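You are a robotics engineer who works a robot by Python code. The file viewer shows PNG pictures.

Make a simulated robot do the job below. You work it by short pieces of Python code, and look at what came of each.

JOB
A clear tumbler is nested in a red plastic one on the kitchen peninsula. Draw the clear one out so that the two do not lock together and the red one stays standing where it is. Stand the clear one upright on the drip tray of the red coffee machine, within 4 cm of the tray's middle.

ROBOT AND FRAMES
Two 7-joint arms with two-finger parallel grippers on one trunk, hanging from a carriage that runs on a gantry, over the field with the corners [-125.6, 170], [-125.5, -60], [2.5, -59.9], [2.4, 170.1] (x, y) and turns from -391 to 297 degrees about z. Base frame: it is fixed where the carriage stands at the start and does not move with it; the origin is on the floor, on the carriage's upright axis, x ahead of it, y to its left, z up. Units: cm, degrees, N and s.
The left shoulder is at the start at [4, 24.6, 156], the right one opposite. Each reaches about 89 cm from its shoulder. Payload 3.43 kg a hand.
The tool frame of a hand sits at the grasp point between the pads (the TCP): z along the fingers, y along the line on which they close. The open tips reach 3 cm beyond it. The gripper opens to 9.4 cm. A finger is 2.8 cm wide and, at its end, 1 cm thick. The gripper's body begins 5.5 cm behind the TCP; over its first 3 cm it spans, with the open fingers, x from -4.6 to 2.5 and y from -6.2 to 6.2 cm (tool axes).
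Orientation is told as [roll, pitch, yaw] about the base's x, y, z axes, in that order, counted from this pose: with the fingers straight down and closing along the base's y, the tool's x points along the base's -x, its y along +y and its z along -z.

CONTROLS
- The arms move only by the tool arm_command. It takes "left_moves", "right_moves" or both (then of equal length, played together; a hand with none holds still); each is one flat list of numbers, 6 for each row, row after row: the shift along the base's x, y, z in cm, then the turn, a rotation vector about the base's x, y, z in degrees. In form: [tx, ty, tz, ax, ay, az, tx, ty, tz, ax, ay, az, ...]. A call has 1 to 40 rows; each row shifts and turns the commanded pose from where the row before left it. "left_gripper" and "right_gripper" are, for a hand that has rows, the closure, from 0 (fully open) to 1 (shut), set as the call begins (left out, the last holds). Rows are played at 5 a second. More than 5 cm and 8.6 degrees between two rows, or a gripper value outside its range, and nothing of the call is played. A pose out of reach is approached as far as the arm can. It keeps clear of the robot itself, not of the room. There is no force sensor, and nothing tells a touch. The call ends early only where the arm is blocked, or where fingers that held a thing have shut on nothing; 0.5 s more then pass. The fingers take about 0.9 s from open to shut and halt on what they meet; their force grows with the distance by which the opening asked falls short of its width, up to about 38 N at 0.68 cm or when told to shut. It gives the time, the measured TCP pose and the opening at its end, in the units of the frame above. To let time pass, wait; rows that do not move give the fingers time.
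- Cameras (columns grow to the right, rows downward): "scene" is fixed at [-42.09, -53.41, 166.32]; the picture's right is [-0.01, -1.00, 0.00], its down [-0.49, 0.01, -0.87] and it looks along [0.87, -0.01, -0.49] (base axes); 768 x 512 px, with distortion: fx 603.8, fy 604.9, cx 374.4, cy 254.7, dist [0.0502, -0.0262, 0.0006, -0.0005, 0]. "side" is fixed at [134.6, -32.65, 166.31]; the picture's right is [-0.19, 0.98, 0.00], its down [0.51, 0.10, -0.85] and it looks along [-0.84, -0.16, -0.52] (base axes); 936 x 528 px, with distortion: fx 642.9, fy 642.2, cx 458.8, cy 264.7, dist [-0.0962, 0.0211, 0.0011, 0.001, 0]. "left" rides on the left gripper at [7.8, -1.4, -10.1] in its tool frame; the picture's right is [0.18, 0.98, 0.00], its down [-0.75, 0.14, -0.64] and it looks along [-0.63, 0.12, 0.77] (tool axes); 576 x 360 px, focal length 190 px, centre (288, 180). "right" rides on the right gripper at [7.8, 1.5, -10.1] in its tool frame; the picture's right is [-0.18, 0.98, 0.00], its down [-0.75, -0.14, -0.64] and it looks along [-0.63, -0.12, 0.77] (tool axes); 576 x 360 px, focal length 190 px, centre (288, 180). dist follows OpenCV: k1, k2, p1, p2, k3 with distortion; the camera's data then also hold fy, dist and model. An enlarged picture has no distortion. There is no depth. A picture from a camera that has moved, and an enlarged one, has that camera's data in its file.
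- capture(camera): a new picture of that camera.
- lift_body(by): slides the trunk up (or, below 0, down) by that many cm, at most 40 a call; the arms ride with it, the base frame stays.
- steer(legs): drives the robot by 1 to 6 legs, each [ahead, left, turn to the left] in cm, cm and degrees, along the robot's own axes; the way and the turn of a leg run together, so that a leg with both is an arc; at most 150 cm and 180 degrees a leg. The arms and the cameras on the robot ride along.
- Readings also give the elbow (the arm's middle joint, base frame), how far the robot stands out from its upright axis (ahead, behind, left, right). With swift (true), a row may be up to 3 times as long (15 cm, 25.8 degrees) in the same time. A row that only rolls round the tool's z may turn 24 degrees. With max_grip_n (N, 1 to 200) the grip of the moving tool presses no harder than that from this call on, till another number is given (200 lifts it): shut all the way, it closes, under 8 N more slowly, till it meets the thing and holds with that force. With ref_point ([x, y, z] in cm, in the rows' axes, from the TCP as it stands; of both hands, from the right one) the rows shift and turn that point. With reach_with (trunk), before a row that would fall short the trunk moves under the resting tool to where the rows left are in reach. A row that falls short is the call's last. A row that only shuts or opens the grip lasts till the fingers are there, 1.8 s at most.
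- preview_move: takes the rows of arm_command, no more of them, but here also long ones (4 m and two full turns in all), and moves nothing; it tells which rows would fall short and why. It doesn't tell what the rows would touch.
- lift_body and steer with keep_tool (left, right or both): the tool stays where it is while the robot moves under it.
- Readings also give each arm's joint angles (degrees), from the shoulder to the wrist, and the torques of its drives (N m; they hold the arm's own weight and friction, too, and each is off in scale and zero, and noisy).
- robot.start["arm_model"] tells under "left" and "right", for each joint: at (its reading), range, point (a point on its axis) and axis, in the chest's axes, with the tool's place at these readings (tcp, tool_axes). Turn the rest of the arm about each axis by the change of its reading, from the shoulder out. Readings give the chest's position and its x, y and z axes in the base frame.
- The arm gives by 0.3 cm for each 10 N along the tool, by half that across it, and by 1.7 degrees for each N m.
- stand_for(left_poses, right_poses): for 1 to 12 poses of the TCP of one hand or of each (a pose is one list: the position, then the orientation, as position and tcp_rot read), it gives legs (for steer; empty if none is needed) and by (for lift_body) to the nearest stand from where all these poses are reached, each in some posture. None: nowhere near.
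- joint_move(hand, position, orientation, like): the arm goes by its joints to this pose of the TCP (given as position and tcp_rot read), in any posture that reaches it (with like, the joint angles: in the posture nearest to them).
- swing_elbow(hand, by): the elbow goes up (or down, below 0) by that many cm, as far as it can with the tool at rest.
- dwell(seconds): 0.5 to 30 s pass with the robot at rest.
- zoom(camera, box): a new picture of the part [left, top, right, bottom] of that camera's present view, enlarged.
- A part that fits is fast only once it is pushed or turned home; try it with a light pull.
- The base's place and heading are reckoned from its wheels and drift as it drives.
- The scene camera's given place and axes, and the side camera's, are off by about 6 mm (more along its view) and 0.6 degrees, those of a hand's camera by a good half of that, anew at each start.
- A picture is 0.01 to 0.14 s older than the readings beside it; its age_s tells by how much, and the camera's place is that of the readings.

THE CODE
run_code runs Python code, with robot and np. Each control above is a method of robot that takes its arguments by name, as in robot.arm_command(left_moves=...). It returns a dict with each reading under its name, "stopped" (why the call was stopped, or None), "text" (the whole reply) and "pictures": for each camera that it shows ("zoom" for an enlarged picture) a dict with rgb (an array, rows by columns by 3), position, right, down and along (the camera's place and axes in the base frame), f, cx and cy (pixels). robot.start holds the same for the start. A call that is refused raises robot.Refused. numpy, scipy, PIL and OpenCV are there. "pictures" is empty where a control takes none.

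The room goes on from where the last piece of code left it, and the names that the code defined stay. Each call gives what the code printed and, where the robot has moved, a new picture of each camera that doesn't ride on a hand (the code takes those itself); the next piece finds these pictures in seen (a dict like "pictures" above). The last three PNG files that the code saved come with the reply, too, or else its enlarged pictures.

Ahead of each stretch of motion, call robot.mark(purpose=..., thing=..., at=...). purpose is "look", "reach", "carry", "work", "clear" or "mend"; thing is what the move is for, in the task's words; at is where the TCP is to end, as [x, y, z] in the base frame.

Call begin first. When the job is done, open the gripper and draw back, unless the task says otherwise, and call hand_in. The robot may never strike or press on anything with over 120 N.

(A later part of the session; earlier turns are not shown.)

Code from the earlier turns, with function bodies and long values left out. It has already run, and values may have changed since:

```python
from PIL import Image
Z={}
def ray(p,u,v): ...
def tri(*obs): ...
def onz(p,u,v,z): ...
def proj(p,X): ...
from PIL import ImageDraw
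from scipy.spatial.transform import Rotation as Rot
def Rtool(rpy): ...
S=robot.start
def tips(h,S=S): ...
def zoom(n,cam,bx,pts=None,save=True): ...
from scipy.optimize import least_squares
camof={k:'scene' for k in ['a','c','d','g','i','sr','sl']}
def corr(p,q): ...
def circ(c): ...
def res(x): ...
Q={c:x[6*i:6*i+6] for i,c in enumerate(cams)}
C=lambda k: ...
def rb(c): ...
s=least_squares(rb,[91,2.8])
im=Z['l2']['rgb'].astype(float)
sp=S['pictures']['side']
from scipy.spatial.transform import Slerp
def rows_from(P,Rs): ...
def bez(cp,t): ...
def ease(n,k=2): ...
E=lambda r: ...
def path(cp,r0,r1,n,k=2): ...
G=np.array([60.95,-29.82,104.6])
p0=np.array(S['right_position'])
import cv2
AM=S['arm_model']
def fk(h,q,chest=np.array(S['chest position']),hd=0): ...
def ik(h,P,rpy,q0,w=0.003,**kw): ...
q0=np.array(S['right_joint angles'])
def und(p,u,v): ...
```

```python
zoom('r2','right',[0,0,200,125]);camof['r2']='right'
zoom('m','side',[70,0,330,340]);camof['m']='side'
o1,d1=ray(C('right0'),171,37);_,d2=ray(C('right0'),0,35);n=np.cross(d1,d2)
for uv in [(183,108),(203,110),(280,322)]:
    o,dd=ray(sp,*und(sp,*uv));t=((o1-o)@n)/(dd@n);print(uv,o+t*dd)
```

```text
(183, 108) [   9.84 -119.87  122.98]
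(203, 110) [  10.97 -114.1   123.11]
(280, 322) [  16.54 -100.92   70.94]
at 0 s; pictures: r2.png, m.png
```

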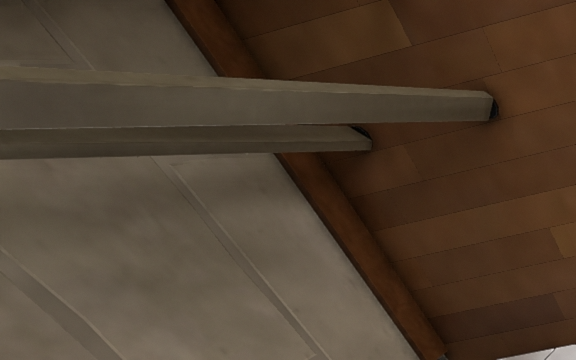

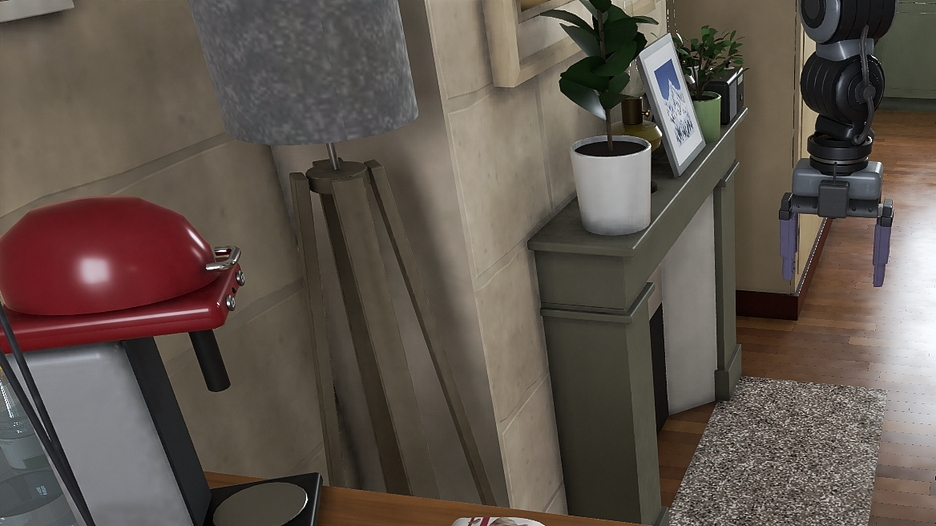

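```python
for yaw,back,up in [(0,10,3),(-10,10,3),(0,11,5)]:
  dv=np.array([np.cos(np.radians(yaw)),np.sin(np.radians(yaw)),0]);pre=G-back*dv+[0,0,up]
  for ql in ([0,20,-15,90,5,-15,25],[0,34,-35,90,15,-19,46]):
    q,er=ik('right',pre,[0,-64,yaw],np.array(ql,float));print(yaw,pre,q.round(0),er)
    for s in np.linspace(0,1,9):
        p,R,J=fk('right',q0+(q-q0)*s);print('   ',p.round(1),R[:,2].round(2),J[3].round(0))
for cy in (-48,-55):
  for P,yw in [([52.4,-111,101.5],-40),([45,-103,104],-40),([52.4,-111,101.5],-50)]:
    ch=np.array([0,cy,156.1]);q,er=ik('right',P,[0,-64,yw],np.array([5,20,-18,76,6,-15,24.]),chest=ch);print(cy,P,q.round(0),round(er,2),fk('right',q,chest=ch)[2][3])
```

```text
0 [ 50.95 -29.82 107.6 ] [-14.  24. -14.  99.   9. -20.  23.] 0.000466790937781845
    [ 32.3 -42.5 125.2] [ 0.  0. -1.] [ 12. -56. 166.]
    [ 35.9 -39.8 122.5] [ 0.17  0.19 -0.97] [  9. -58. 160.]
    [ 39.6 -37.7 120.6] [ 0.34  0.33 -0.88] [  7. -58. 154.]
    [ 43.1 -36.2 119.1] [ 0.51  0.39 -0.76] [  5. -58. 148.]
    [ 46.1 -35.3 117.6] [ 0.66  0.39 -0.64] [  3. -56. 142.]
    [ 48.5 -34.7 115.8] [ 0.78  0.33 -0.53] [  1. -52. 137.]
    [ 50.1 -33.9 113.4] [ 0.86  0.23 -0.46] [  0. -48. 132.]
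    [ 50.9 -32.4 110.6] [ 0.9   0.12 -0.43] [ -0. -43. 128.]
    [ 51.  -29.8 107.6] [ 0.9   0.   -0.44] [ -0. -37. 125.]
0 [ 50.95 -29.82 107.6 ] [ -5.  40. -35.  98.  22. -23.  38.] 0.0005016191031249412
    [ 32.3 -42.5 125.2] [ 0.  0. -1.] [ 12. -56. 166.]
    [ 35.8 -40.6 122.4] [ 0.17  0.17 -0.97] [  9. -58. 161.]
    [ 39.4 -39.1 120.2] [ 0.34  0.28 -0.9 ] [  7. -58. 156.]
    [ 42.7 -38.  118.2] [ 0.5   0.33 -0.8 ] [  6. -58. 151.]
    [ 45.6 -37.1 116.3] [ 0.65  0.33 -0.69] [  5. -57. 146.]
    [ 47.9 -36.1 114.3] [ 0.76  0.28 -0.59] [  4. -55. 141.]
    [ 49.5 -34.7 112.1] [ 0.84  0.2  -0.51] [  4. -52. 137.]
    [ 50.5 -32.7 109.8] [ 0.88  0.1  -0.46] [  4. -49. 132.]
    [ 51.  -29.8 107.6] [ 0.9   0.   -0.44] [  4. -45. 129.]
-10 [ 51.1  -28.08 107.6 ] [-12.  15. -17.  98.  23. -24.  15.] 0.0009356732691921154
    [ 32.3 -42.5 125.2] [ 0.  0. -1.] [ 12. -56. 166.]
    [ 36.5 -39.2 122.4] [ 0.19  0.22 -0.96] [  9. -58. 160.]
    [ 40.8 -36.8 120.7] [ 0.4   0.35 -0.85] [  6. -58. 153.]
    [ 44.7 -35.3 119.4] [ 0.59  0.4  -0.7 ] [  4. -57. 146.]
    [ 48.  -34.6 118.2] [ 0.75  0.36 -0.56] [  2. -55. 140.]
    [ 50.2 -34.1 116.4] [ 0.86  0.26 -0.44] [  1. -51. 134.]
    [ 51.5 -33.3 113.9] [ 0.92  0.12 -0.38] [  0. -45. 130.]
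    [ 51.7 -31.5 110.8] [ 0.92 -0.03 -0.38] [ -0. -39. 126.]
    [ 51.1 -28.1 107.6] [ 0.89 -0.16 -0.44] [  0. -33. 123.]
-10 [ 51.1  -28.08 107.6 ] [ -4.  31. -37.  97.  35. -29.  30.] 0.0011669098356872662
    [ 32.3 -42.5 125.2] [ 0.  0. -1.] [ 12. -56. 166.]
    [ 36.4 -40.2 122.2] [ 0.2   0.18 -0.96] [  9. -58. 161.]
    [ 40.6 -38.4 120.1] [ 0.4   0.3  -0.87] [  7. -58. 155.]
    [ 44.4 -37.3 118.4] [ 0.58  0.33 -0.74] [  5. -58. 149.]
    [ 47.5 -36.5 116.7] [ 0.73  0.29 -0.62] [  4. -56. 144.]
    [ 49.7 -35.7 114.7] [ 0.83  0.2  -0.51] [  4. -54. 138.]
    [ 51.  -34.2 112.3] [ 0.89  0.08 -0.45] [  3. -50. 134.]
    [ 51.4 -31.8 109.9] [ 0.91 -0.04 -0.42] [  4. -46. 129.]
    [ 51.1 -28.1 107.6] [ 0.89 -0.16 -0.44] [  4. -41. 126.]
0 [ 49.95 -29.82 109.6 ] [-16.  25. -12. 104.   9. -23.  23.] 0.0006263319479077121
    [ 32.3 -42.5 125.2] [ 0.  0. -1.] [ 12. -56. 166.]
    [ 35.7 -39.5 122.5] [ 0.16  0.19 -0.97] [  9. -58. 160.]
    [ 39.1 -37.  120.7] [ 0.34  0.33 -0.88] [  7. -58. 154.]
    [ 42.5 -35.2 119.3] [ 0.5   0.4  -0.77] [  5. -58. 148.]
    [ 45.4 -34.1 118.1] [ 0.65  0.4  -0.64] [  3. -56. 143.]
    [ 47.7 -33.4 116.7] [ 0.77  0.34 -0.54] [  1. -53. 137.]
    [ 49.2 -32.8 114.8] [ 0.85  0.24 -0.46] [ -0. -49. 132.]
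    [ 50.  -31.7 112.4] [ 0.9   0.12 -0.43] [ -1. -44. 128.]
    [ 50.  -29.8 109.6] [ 0.9   0.   -0.44] [ -2. -38. 125.]
0 [ 49.95 -29.82 109.6 ] [ -8.  42. -34. 103.  23. -26.  38.] 0.0006536790316643825
    [ 32.3 -42.5 125.2] [ 0.  0. -1.] [ 12. -56. 166.]
    [ 35.6 -40.3 122.4] [ 0.16  0.17 -0.97] [  9. -58. 161.]
    [ 39.  -38.5 120.3] [ 0.34  0.28 -0.9 ] [  7. -58. 157.]
    [ 42.2 -37.1 118.6] [ 0.5   0.34 -0.8 ] [  6. -58. 152.]
    [ 45. -36. 117.] [ 0.64  0.34 -0.69] [  5. -57. 147.]
    [ 47.2 -35.  115.4] [ 0.76  0.29 -0.59] [  4. -55. 142.]
    [ 48.8 -33.8 113.6] [ 0.84  0.21 -0.51] [  3. -53. 137.]
    [ 49.7 -32.2 111.6] [ 0.88  0.11 -0.46] [  3. -50. 133.]
    [ 50.  -29.8 109.6] [ 0.9   0.   -0.44] [  3. -46. 130.]
-48 [52.4, -111, 101.5] [  5.  26.   2.  57.  17. -13.  37.] 0.0 [  9.74 -87.53 126.06]
-48 [45, -103, 104] [-14.  21.   3.  85.  26. -22.  30.] 0.0 [ -0.71 -84.69 124.64]
-48 [52.4, -111, 101.5] [  9.  22.   1.  53.  27. -17.  35.] 0.0 [ 12.09 -85.47 125.65]
-55 [52.4, -111, 101.5] [  1.  21.  -1.  66.  25. -17.  32.] 0.0 [  7.89 -91.57 124.48]
-55 [45, -103, 104] [-14.  15.  -3.  89.  35. -23.  23.] 0.0 [ -1.15 -88.29 123.61]
-55 [52.4, -111, 101.5] [  6.  17.  -2.  62.  35. -21.  30.] 0.0 [ 10.54 -89.24 124.13]
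at 0 s; pictures: none, as the robot has not moved
```

```python
robot.mark(purpose='reach',thing='clear tumbler',at=G.tolist())
r=robot.joint_move(hand='right',position=[51.5,-29.82,106.0],orientation=[0,-64,0],like=[-10,30,-22,96,14,-21,29]);print(r['text']);cur=r
def over(n,cam,bx,circs=(),gam=1,up=1):
    r=robot.zoom(camera=cam,box=bx) if bx else robot.capture(camera=cam)
    p=r['pictures']['zoom' if bx else cam];Z[n]=p;camof[n]=cam
    im=Image.fromarray((255*(p['rgb']/255.)**gam).astype('uint8'));im=im.resize((im.width*up,im.height*up),Image.LANCZOS);dr=ImageDraw.Draw(im)
    for cc in circs:
        for u,v in proj(C(n),circ(cc)[::12])*up: dr.ellipse([u-1.2,v-1.2,u+1.2,v+1.2],fill=(0,255,0))
    im.save(n+'.png')
RED=[60.93,-29.79,101.5,3.67];CL=[60.96,-29.83,106.7,3.55];RB=[60.93,-29.79,91.59,2.86]
over('h1','right',[150,40,430,215],[RED,CL,RB],up=2)
```

```text
time: 3.5
left_position: [55.61, -2.95, 125.86]
left_tcp_rot: [0.0, -0.1, 0.0]
left_width: 9.42
left_joint angles: [37.9, -16.3, -26.0, 74.4, 9.4, -115.2, 21.6]
left_joint torques: [18.01, -8.25, -0.33, 8.26, -0.38, -0.03, -0.04]
left_elbow: [26.27, 13.73, 132.41]
right_position: [51.5, -29.81, 105.98]
right_tcp_rot: [0.4, -64.1, -0.3]
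right_width: 9.4
right_joint angles: [-9.5, 29.5, -22.6, 94.8, 14.6, -18.8, 29.4]
right_joint torques: [7.63, 4.34, 4.13, 8.8, 0.85, 0.87, 0.03]
right_elbow: [2.19, -40.15, 125.87]
trunk travel left (down, up): [-71.3, 6.8]
robot x, y, heading: [0.12, 0.2, 0.1]
stands out: [60.6, 9.4, 31.7, 48.2]
chest position: [0.04, 0.06, 156.09]
chest axes: [[1.0, 0.0, 0.0], [0.0, 1.0, -0.0001], [0.0, 0.0001, 1.0]]
at 3 s; pictures: scene, side, h1.png
```

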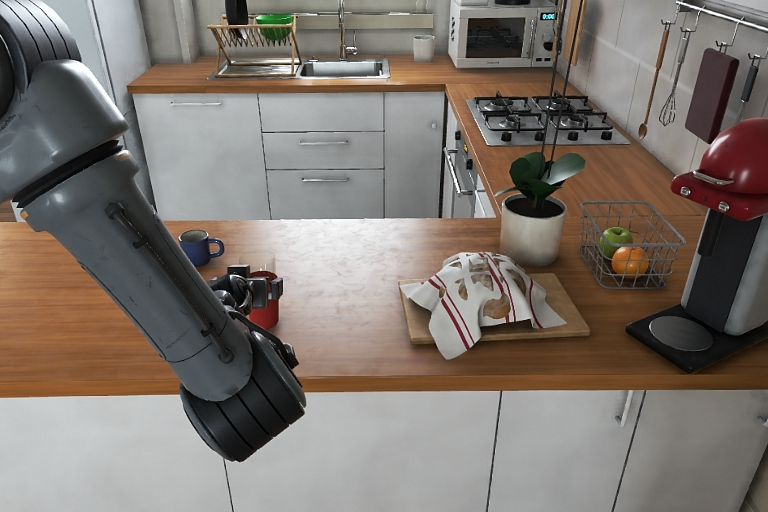

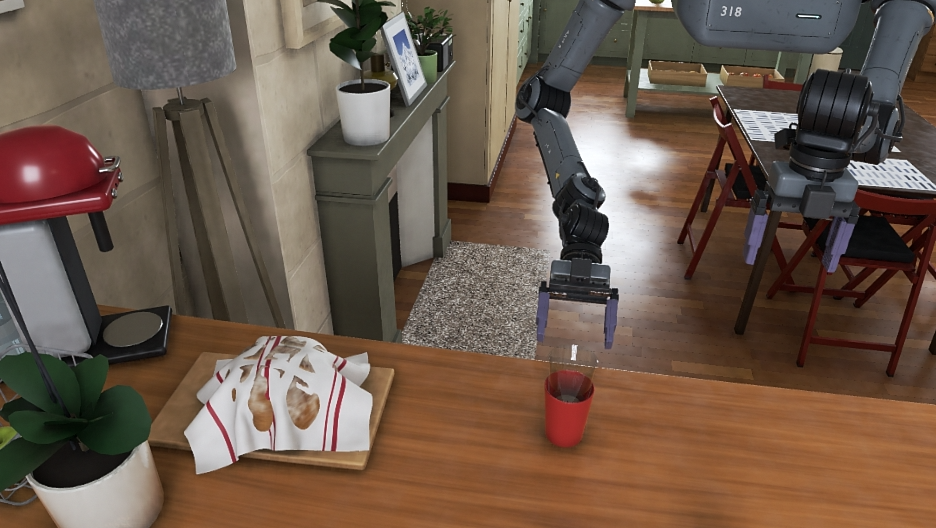

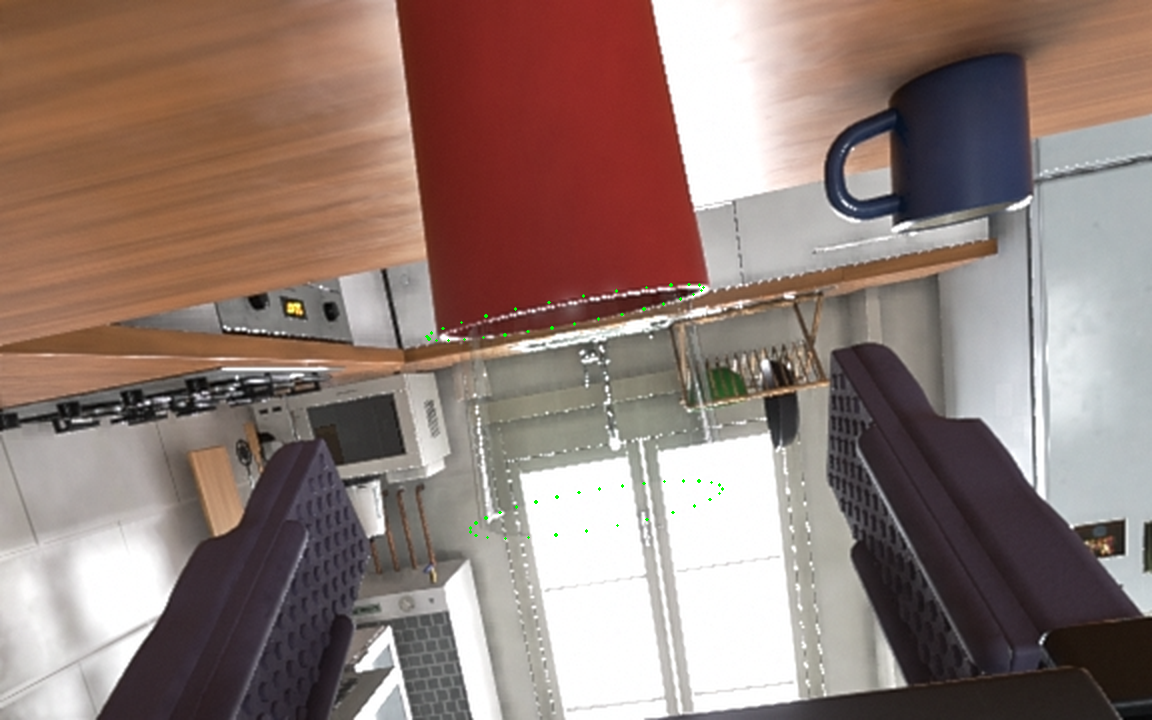

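```python
P=np.array(cur['right_position']);R=Rtool(cur['right_tcp_rot'])
for sy,sx,uv in [(-1,1,(322,440)),(-1,-1,(370,545)),(1,1,(832,352)),(1,-1,(829,487))]:
    print(uv,proj(C('h1'),P+R@np.array([sx*1.33,sy*4.75,2.97]))*2)
pp=proj(C('h1'),circ(RED))*2;print(pp[pp[:,0].argmin()],pp[pp[:,0].argmax()])
im=Z['h1']['rgb'].astype(int);m=(im[...,0]>2.2*im[...,1])&(im[...,0]>50)&(abs(im[...,1]-im[...,2])<14)
cone=np.concatenate([proj(C('h1'),circ(np.array(RB)*(1-s)+np.array(RED)*s)) for s in np.linspace(0,1,400)])
for v in (10,50,90,130):
    w=np.where(m[v,150:400])[0]+150;cc=cone[abs(cone[:,1]-v-.5)<.5][:,0];print(v,w.min(),w.max()+1,cc.min().round(1),cc.max().round(1))
over('s1','side',[510,270,640,455],[RED,CL,RB]+[[*t,0.02] for t in tips('right',cur)],up=2)
```

```text
(322, 440) [[300.25 440.48]]
(370, 545) [[351.23 550.38]]
(832, 352) [[817.18 351.66]]
(829, 487) [[814.87 479.54]]
[427.03 337.18] [703.77 287.53]
10 202 327 193.9 324.6
50 205 335 198.8 332.8
90 213 343 203.8 341.0
130 216 351 208.7 349.2
at 3 s; pictures: s1.png
```

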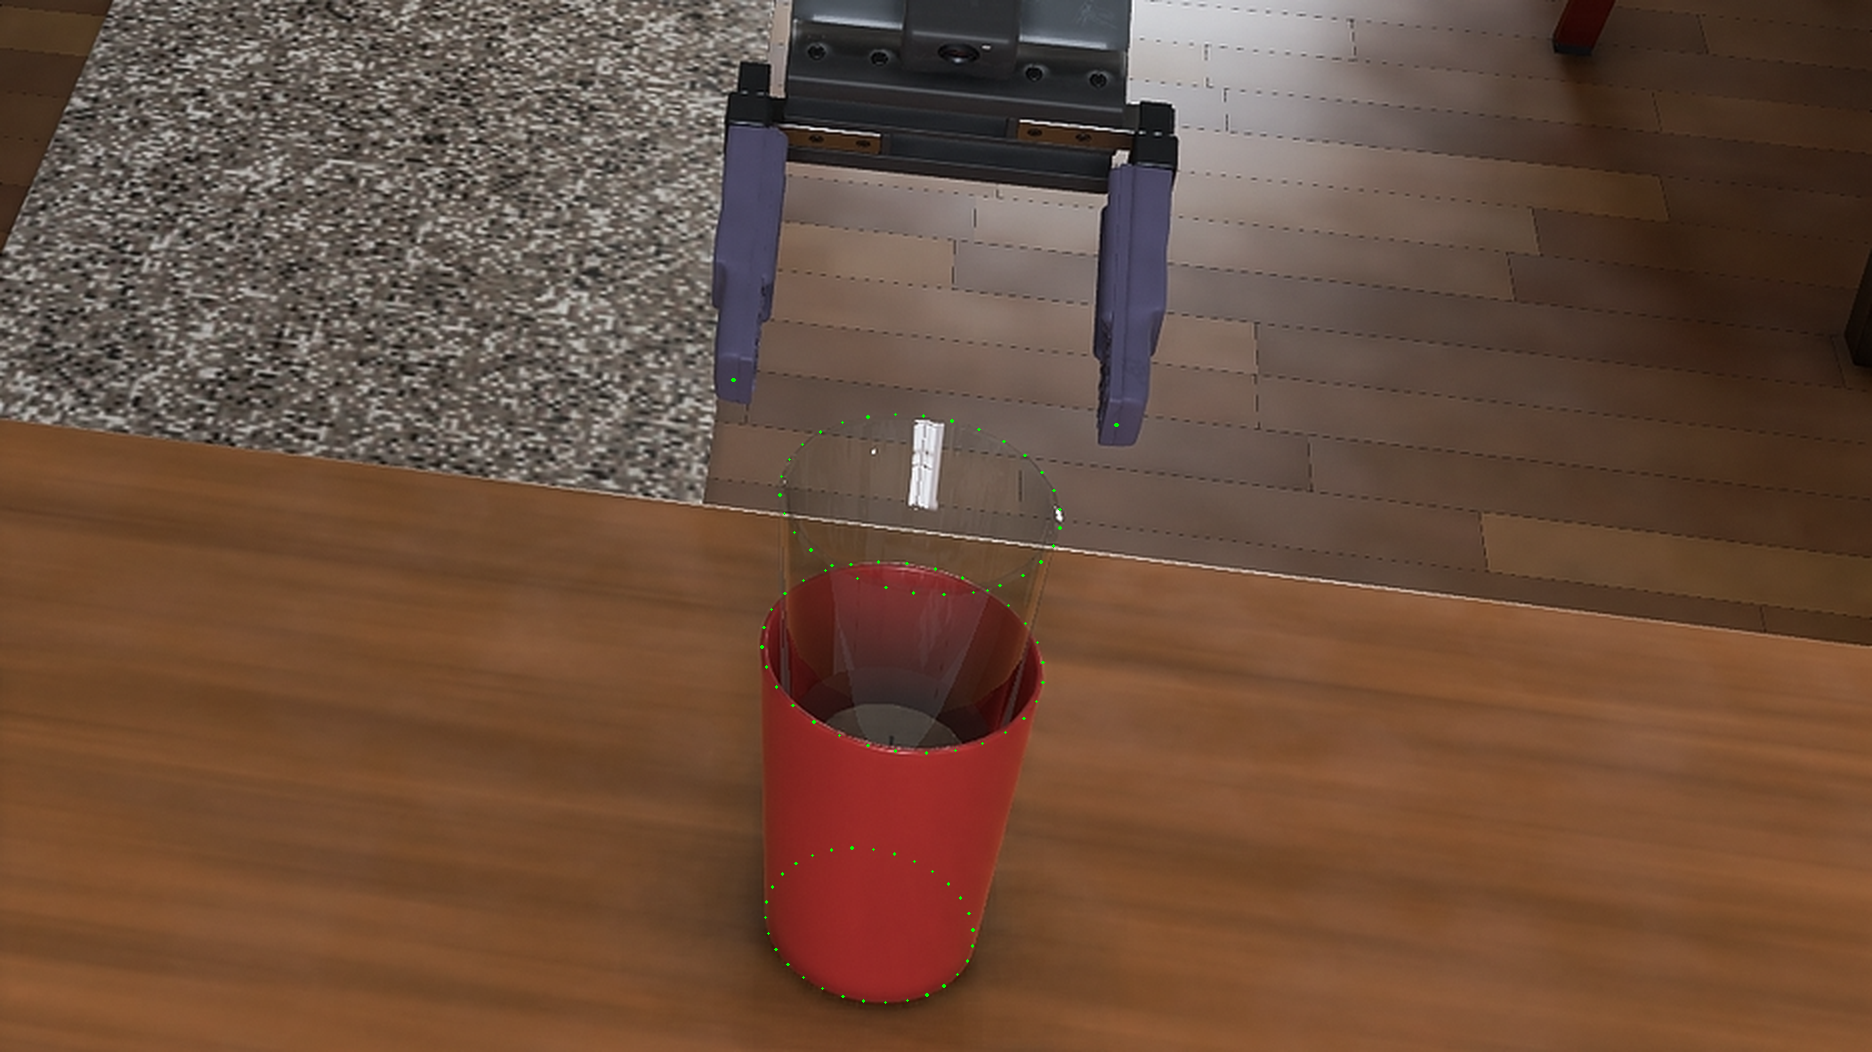

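```python
G=np.array([61.05,-29.82,104.6])
robot.mark(purpose='reach',thing='clear tumbler',at=G.tolist())
P=np.array([51.5,-29.82,106.0])
r=robot.arm_command(right_moves=path([P,G-[4,0,0],G],[0,-64,0],[0,-64,0],7),right_gripper=0);print(r['text']);cur=r
over('s1','side',[510,290,640,455],[RED,CL,RB]+[[*t,0.02] for t in tips('right',cur)])
over('l3','left',[30,10,200,140],[RED,CL,RB],up=2)
```

```text
time: 5.3
left_position: [55.6, -2.94, 125.85]
left_tcp_rot: [0.0, -0.1, 0.0]
left_width: 9.42
left_joint angles: [37.9, -16.3, -26.0, 74.4, 9.4, -115.2, 21.6]
left_joint torques: [18.94, -8.3, 0.21, 8.52, -0.42, -0.03, 0.0]
left_elbow: [26.32, 13.88, 132.23]
right_position: [60.93, -29.8, 104.51]
right_tcp_rot: [0.5, -64.1, -0.3]
right_width: 9.4
right_joint angles: [6.8, 23.1, -23.6, 75.7, 8.5, -15.6, 29.5]
right_joint torques: [13.01, 3.07, 3.93, 8.63, 0.83, 1.02, -0.05]
right_elbow: [10.8, -36.64, 124.86]
right joints allow a turn about the tool's z of: [140.0, -290.0]
trunk travel left (down, up): [-71.3, 6.8]
robot x, y, heading: [0.12, 0.2, 0.1]
stands out: [64.4, 9.4, 31.7, 44.4]
chest position: [0.03, 0.07, 156.08]
chest axes: [[1.0, 0.0, -0.0001], [0.0, 1.0, 0.0], [0.0001, 0.0, 1.0]]
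at 5 s; pictures: scene, side, s1.png, l3.png
```

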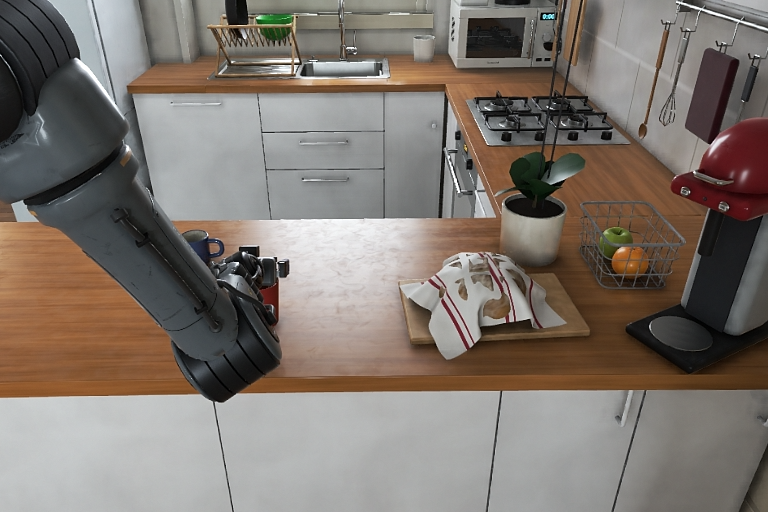

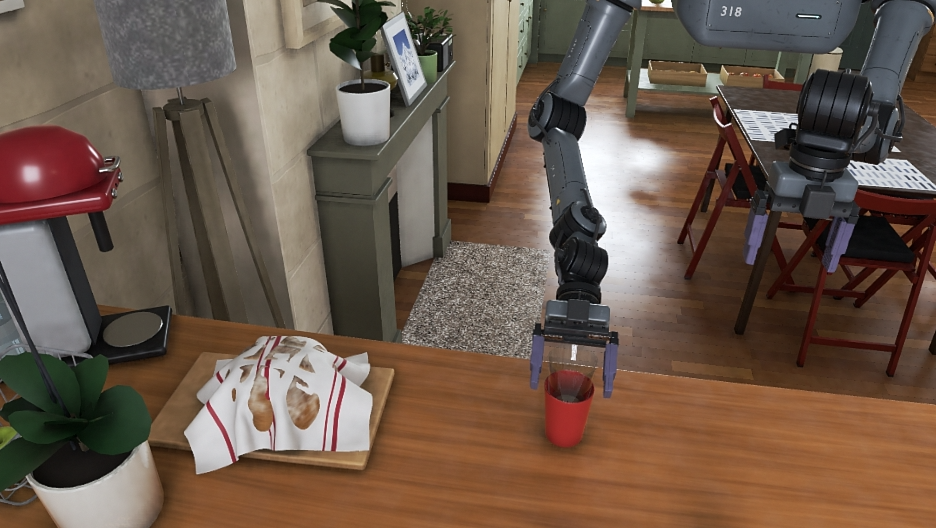

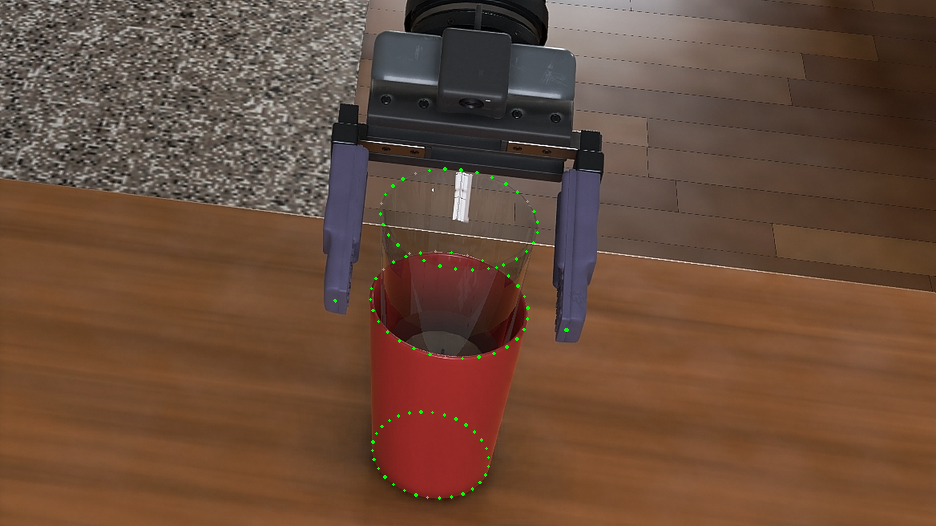

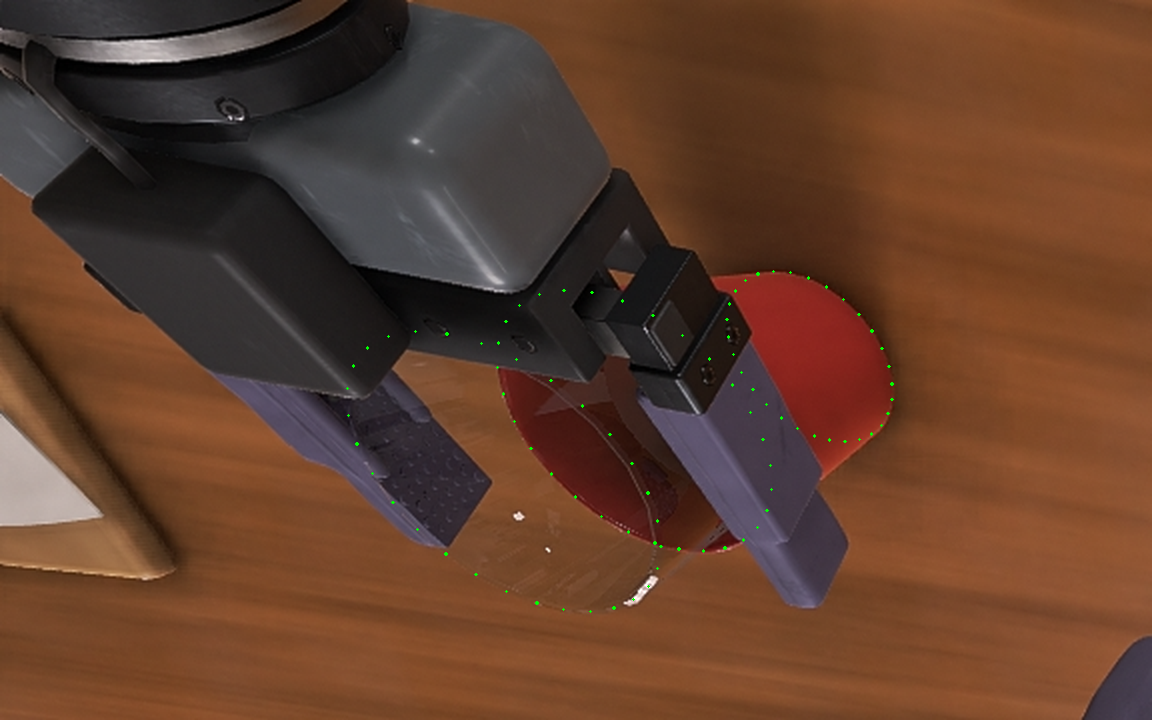

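```python
r=robot.arm_command(right_moves=[0]*6,right_gripper=1,max_grip_n=15);print(r['right_position'],r['right_width'],r['stopped']);grip=r
if 6<r['right_width']<7.4:
    robot.mark(purpose='work',thing='clear tumbler',at=(G+[0,0,14.5]).tolist())
    r=robot.arm_command(right_moves=path([G,G+[0,0,2]],[0,-64,0],[0,-64,0],5));print(r['text']);cur=r
    cmd=G+[0,0,2]
CL2=np.array(CL)+[0,0,2,0]
over('s1','side',[510,290,640,455],[RED,CL2,RB])
over('l3','left',[30,10,200,140],[RED,CL2,RB],up=2)
over('h2','right',None,[RED,CL2,RB],up=2)
```

```text
[60.97, -29.81, 104.54] 7.46 None
at 7 s; pictures: scene, side, s1.png, l3.png, h2.png
```

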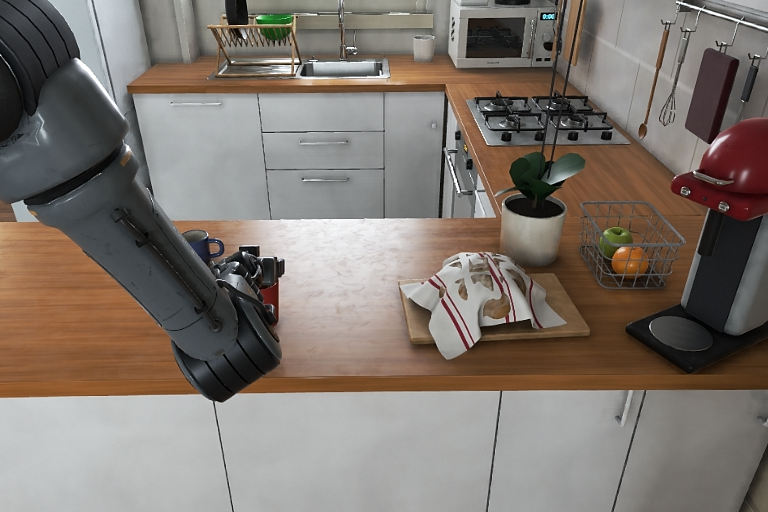

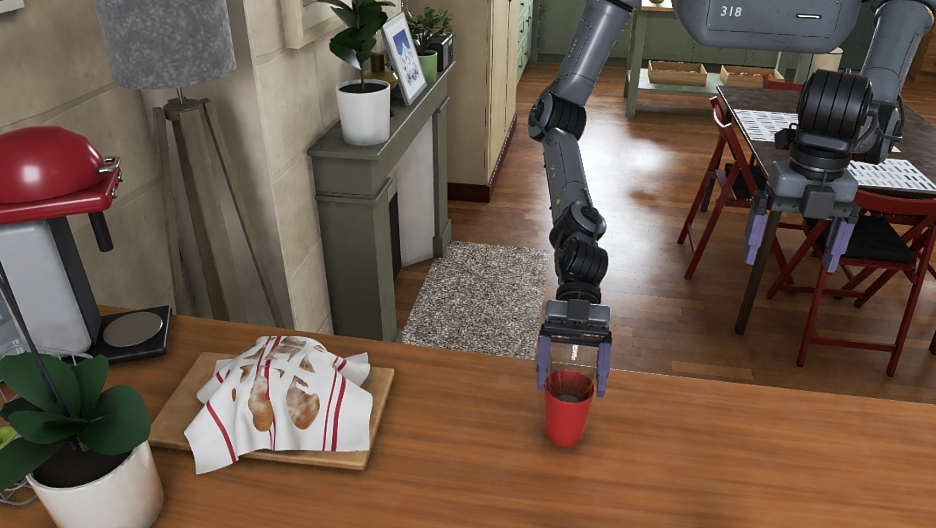

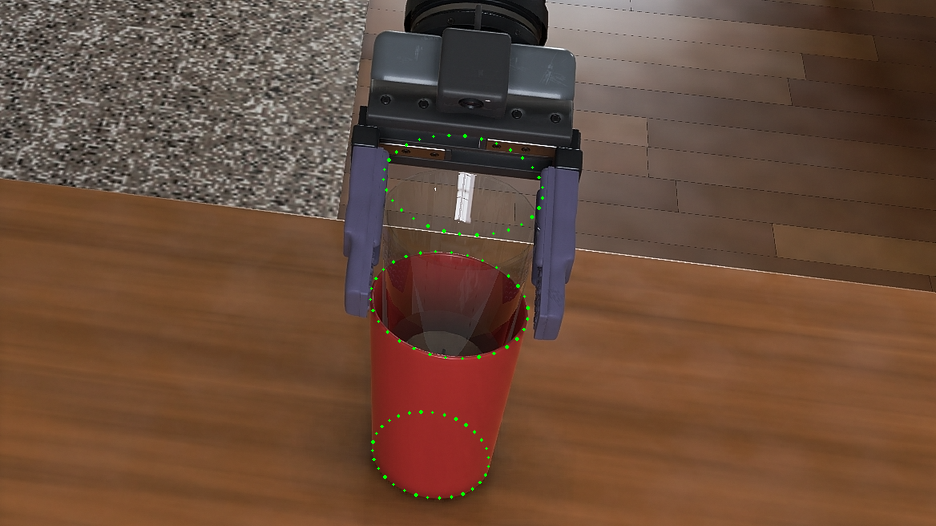

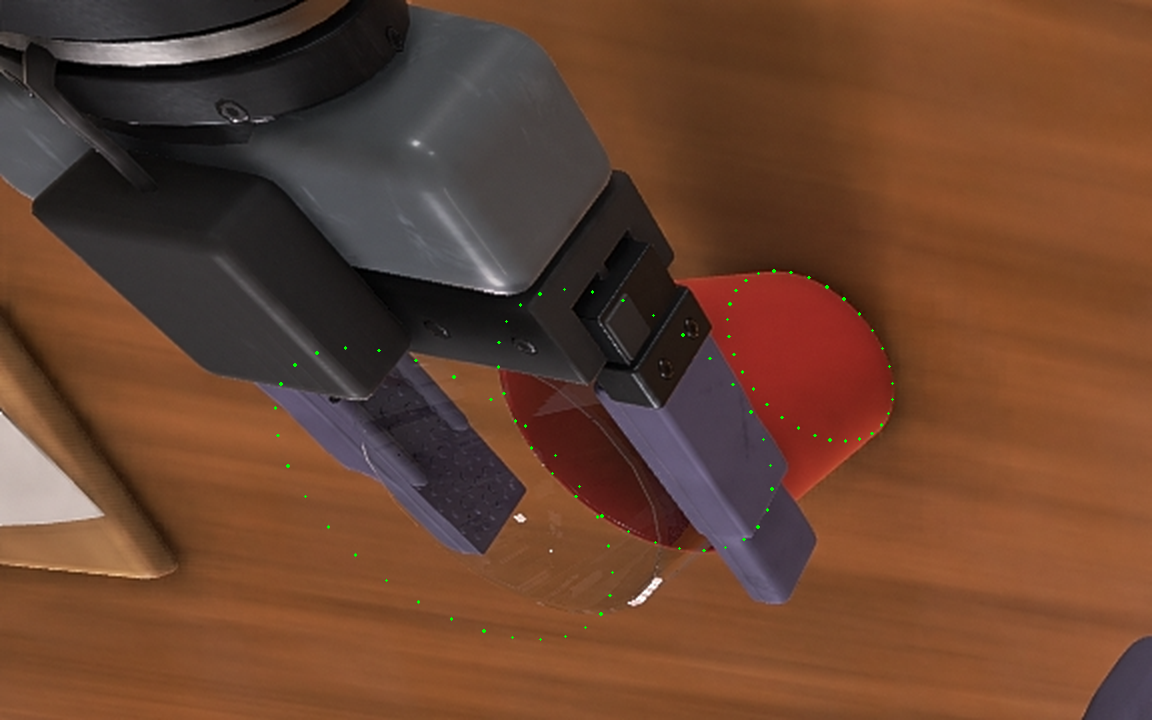

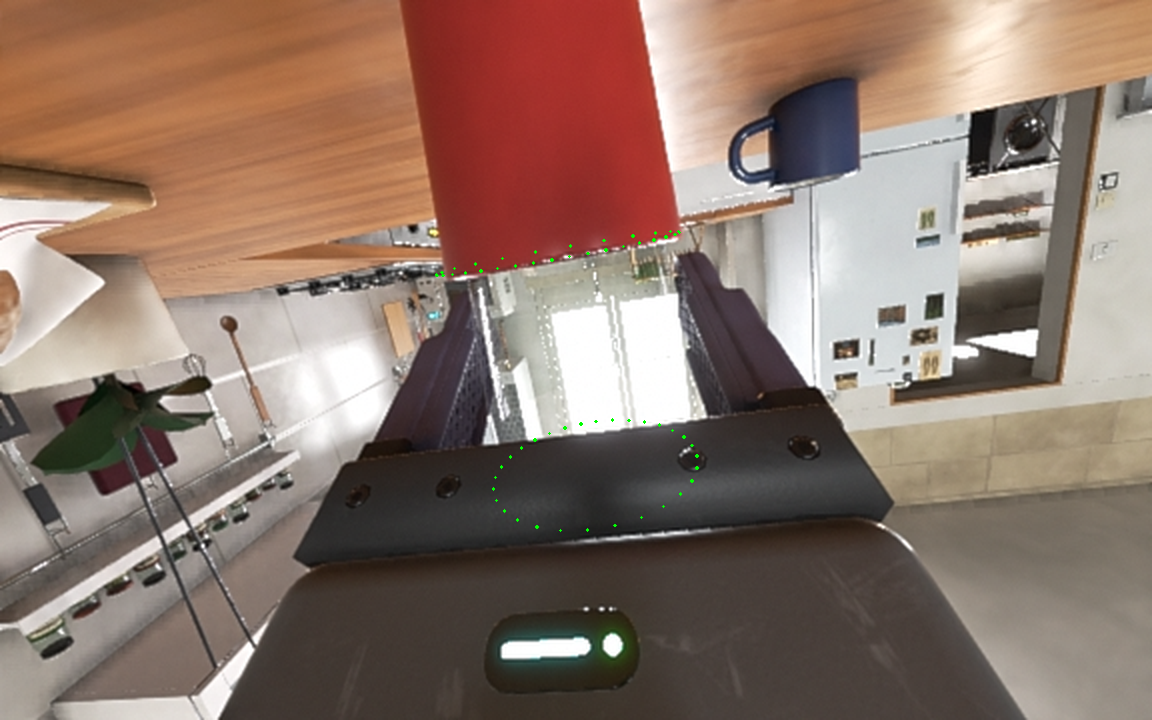

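```python
robot.mark(purpose='work',thing='clear tumbler',at=(G+[0,0,14.5]).tolist())
r=robot.arm_command(right_moves=path([G,G+[0,0,2]],[0,-64,0],[0,-64,0],5));print(r['text']);cur=r
cmd=G+[0,0,2]
over('s1','side',[510,290,640,455],[RED,CL2,RB])
over('l3','left',[30,10,200,140],[RED,CL2,RB],up=2)
over('h2','right',None,[RED,CL2,RB],up=2)
```

```text
time: 8.3
left_position: [55.6, -2.94, 125.85]
left_tcp_rot: [0.0, 0.0, 0.0]
left_width: 9.42
left_joint angles: [37.9, -16.3, -26.0, 74.4, 9.4, -115.2, 21.6]
left_joint torques: [18.24, -7.37, -0.19, 8.4, -0.4, -0.07, 0.0]
left_elbow: [26.32, 13.88, 132.23]
right_position: [60.97, -29.7, 106.81]
right_tcp_rot: [0.6, -64.1, -0.3]
right_width: 7.48
right_joint angles: [5.8, 24.4, -22.7, 80.5, 7.7, -19.1, 29.8]
right_joint torques: [12.72, 4.07, 4.3, 9.65, 1.13, 1.12, -0.09]
right_elbow: [10.03, -37.42, 125.28]
right joints allow a turn about the tool's z of: [140.0, -280.0]
trunk travel left (down, up): [-71.3, 6.8]
robot x, y, heading: [0.12, 0.2, 0.1]
stands out: [64.3, 9.4, 31.7, 45.2]
chest position: [0.03, 0.07, 156.08]
chest axes: [[1.0, 0.0, -0.0001], [0.0, 1.0, 0.0], [0.0001, 0.0, 1.0]]
at 8 s; pictures: scene, side, s1.png, l3.png, h2.png
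```

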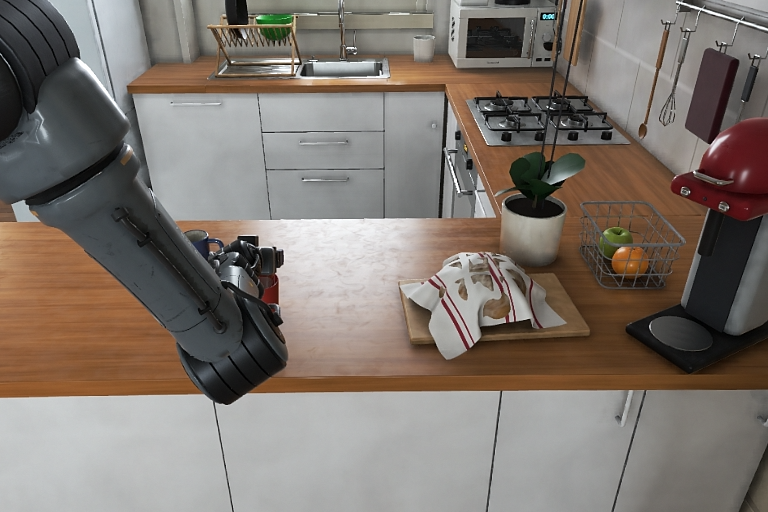

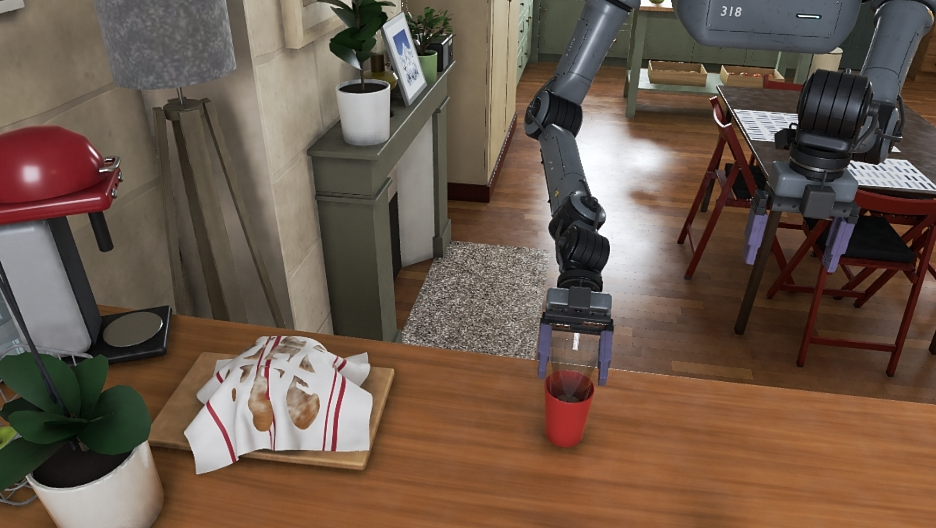

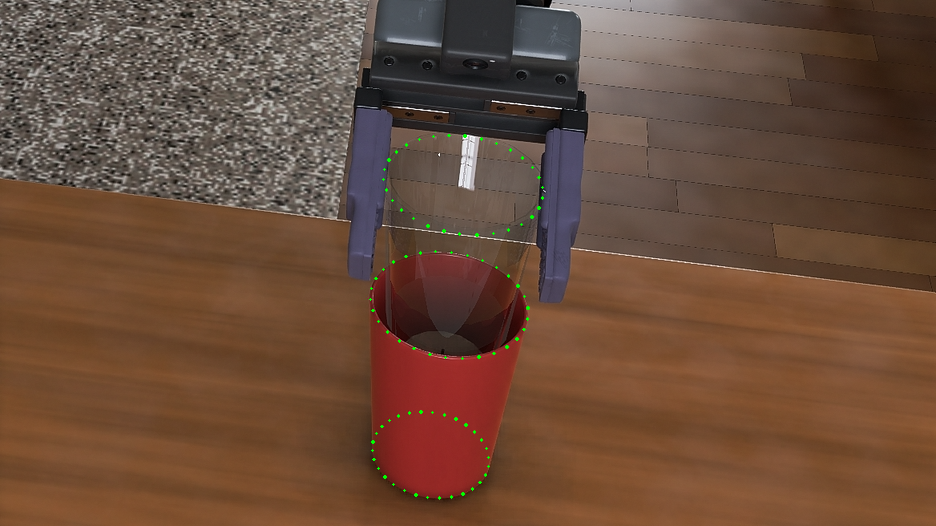

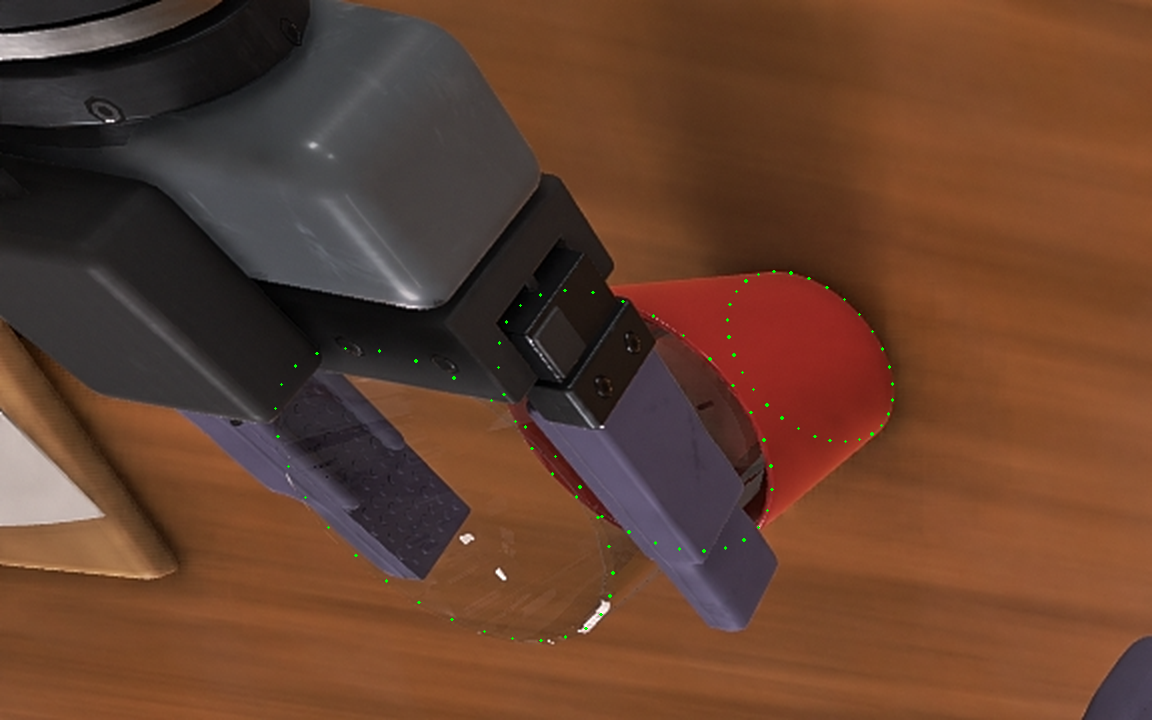

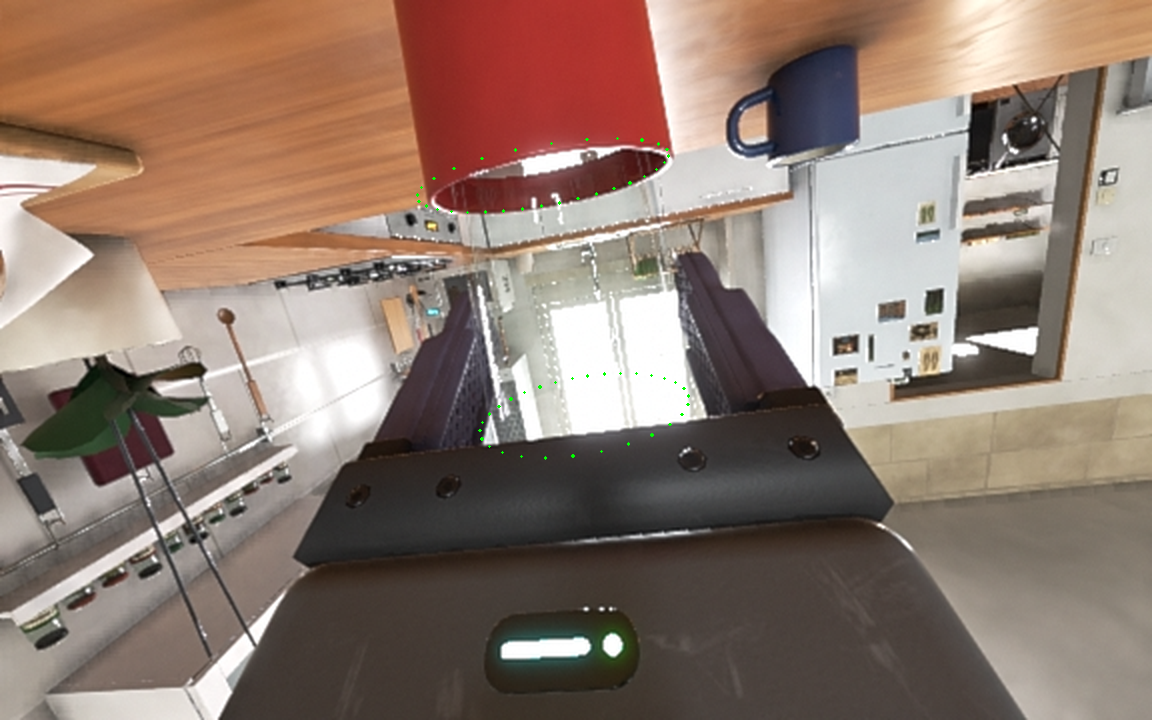

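```python
top=G+[0,0,10.5]
robot.mark(purpose='work',thing='clear tumbler',at=top.tolist())
r=robot.arm_command(right_moves=path([cmd,top],[0,-64,0],[0,-64,0],10));print(r['text']);cur=r
cmd=top
CL2=np.array(CL)+[0,0,10.5,0]
over('s1','side',[510,270,640,455],[RED,CL2,RB],gam=.8,up=2)
over('l3','left',[0,10,200,150],[RED,CL2,RB],up=2)
over('h2','right',None,[RED,CL2,RB],up=2)
```

```text
time: 10.6
left_position: [55.6, -2.93, 125.85]
left_tcp_rot: [0.0, 0.0, 0.0]
left_width: 9.42
left_joint angles: [37.9, -16.3, -26.0, 74.4, 9.4, -115.2, 21.6]
left_joint torques: [18.14, -7.8, 0.15, 8.1, -0.46, -0.03, -0.01]
left_elbow: [26.32, 13.88, 132.23]
right_position: [61.1, -29.91, 115.14]
right_tcp_rot: [0.5, -64.1, -0.3]
right_width: 7.48
right_joint angles: [4.2, 28.3, -18.6, 95.3, 3.3, -31.5, 31.7]
right_joint torques: [12.65, 5.03, 5.38, 10.04, 0.99, 1.12, -0.01]
right_elbow: [9.16, -39.91, 126.03]
right joints allow a turn about the tool's z of: [130.0, -280.0]
trunk travel left (down, up): [-71.3, 6.8]
robot x, y, heading: [0.12, 0.2, 0.1]
stands out: [64.3, 9.4, 31.7, 47.6]
chest position: [0.04, 0.08, 156.08]
chest axes: [[1.0, 0.0, -0.0001], [0.0, 1.0, 0.0001], [0.0001, -0.0001, 1.0]]
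at 11 s; pictures: scene, side, s1.png, l3.png, h2.png
```

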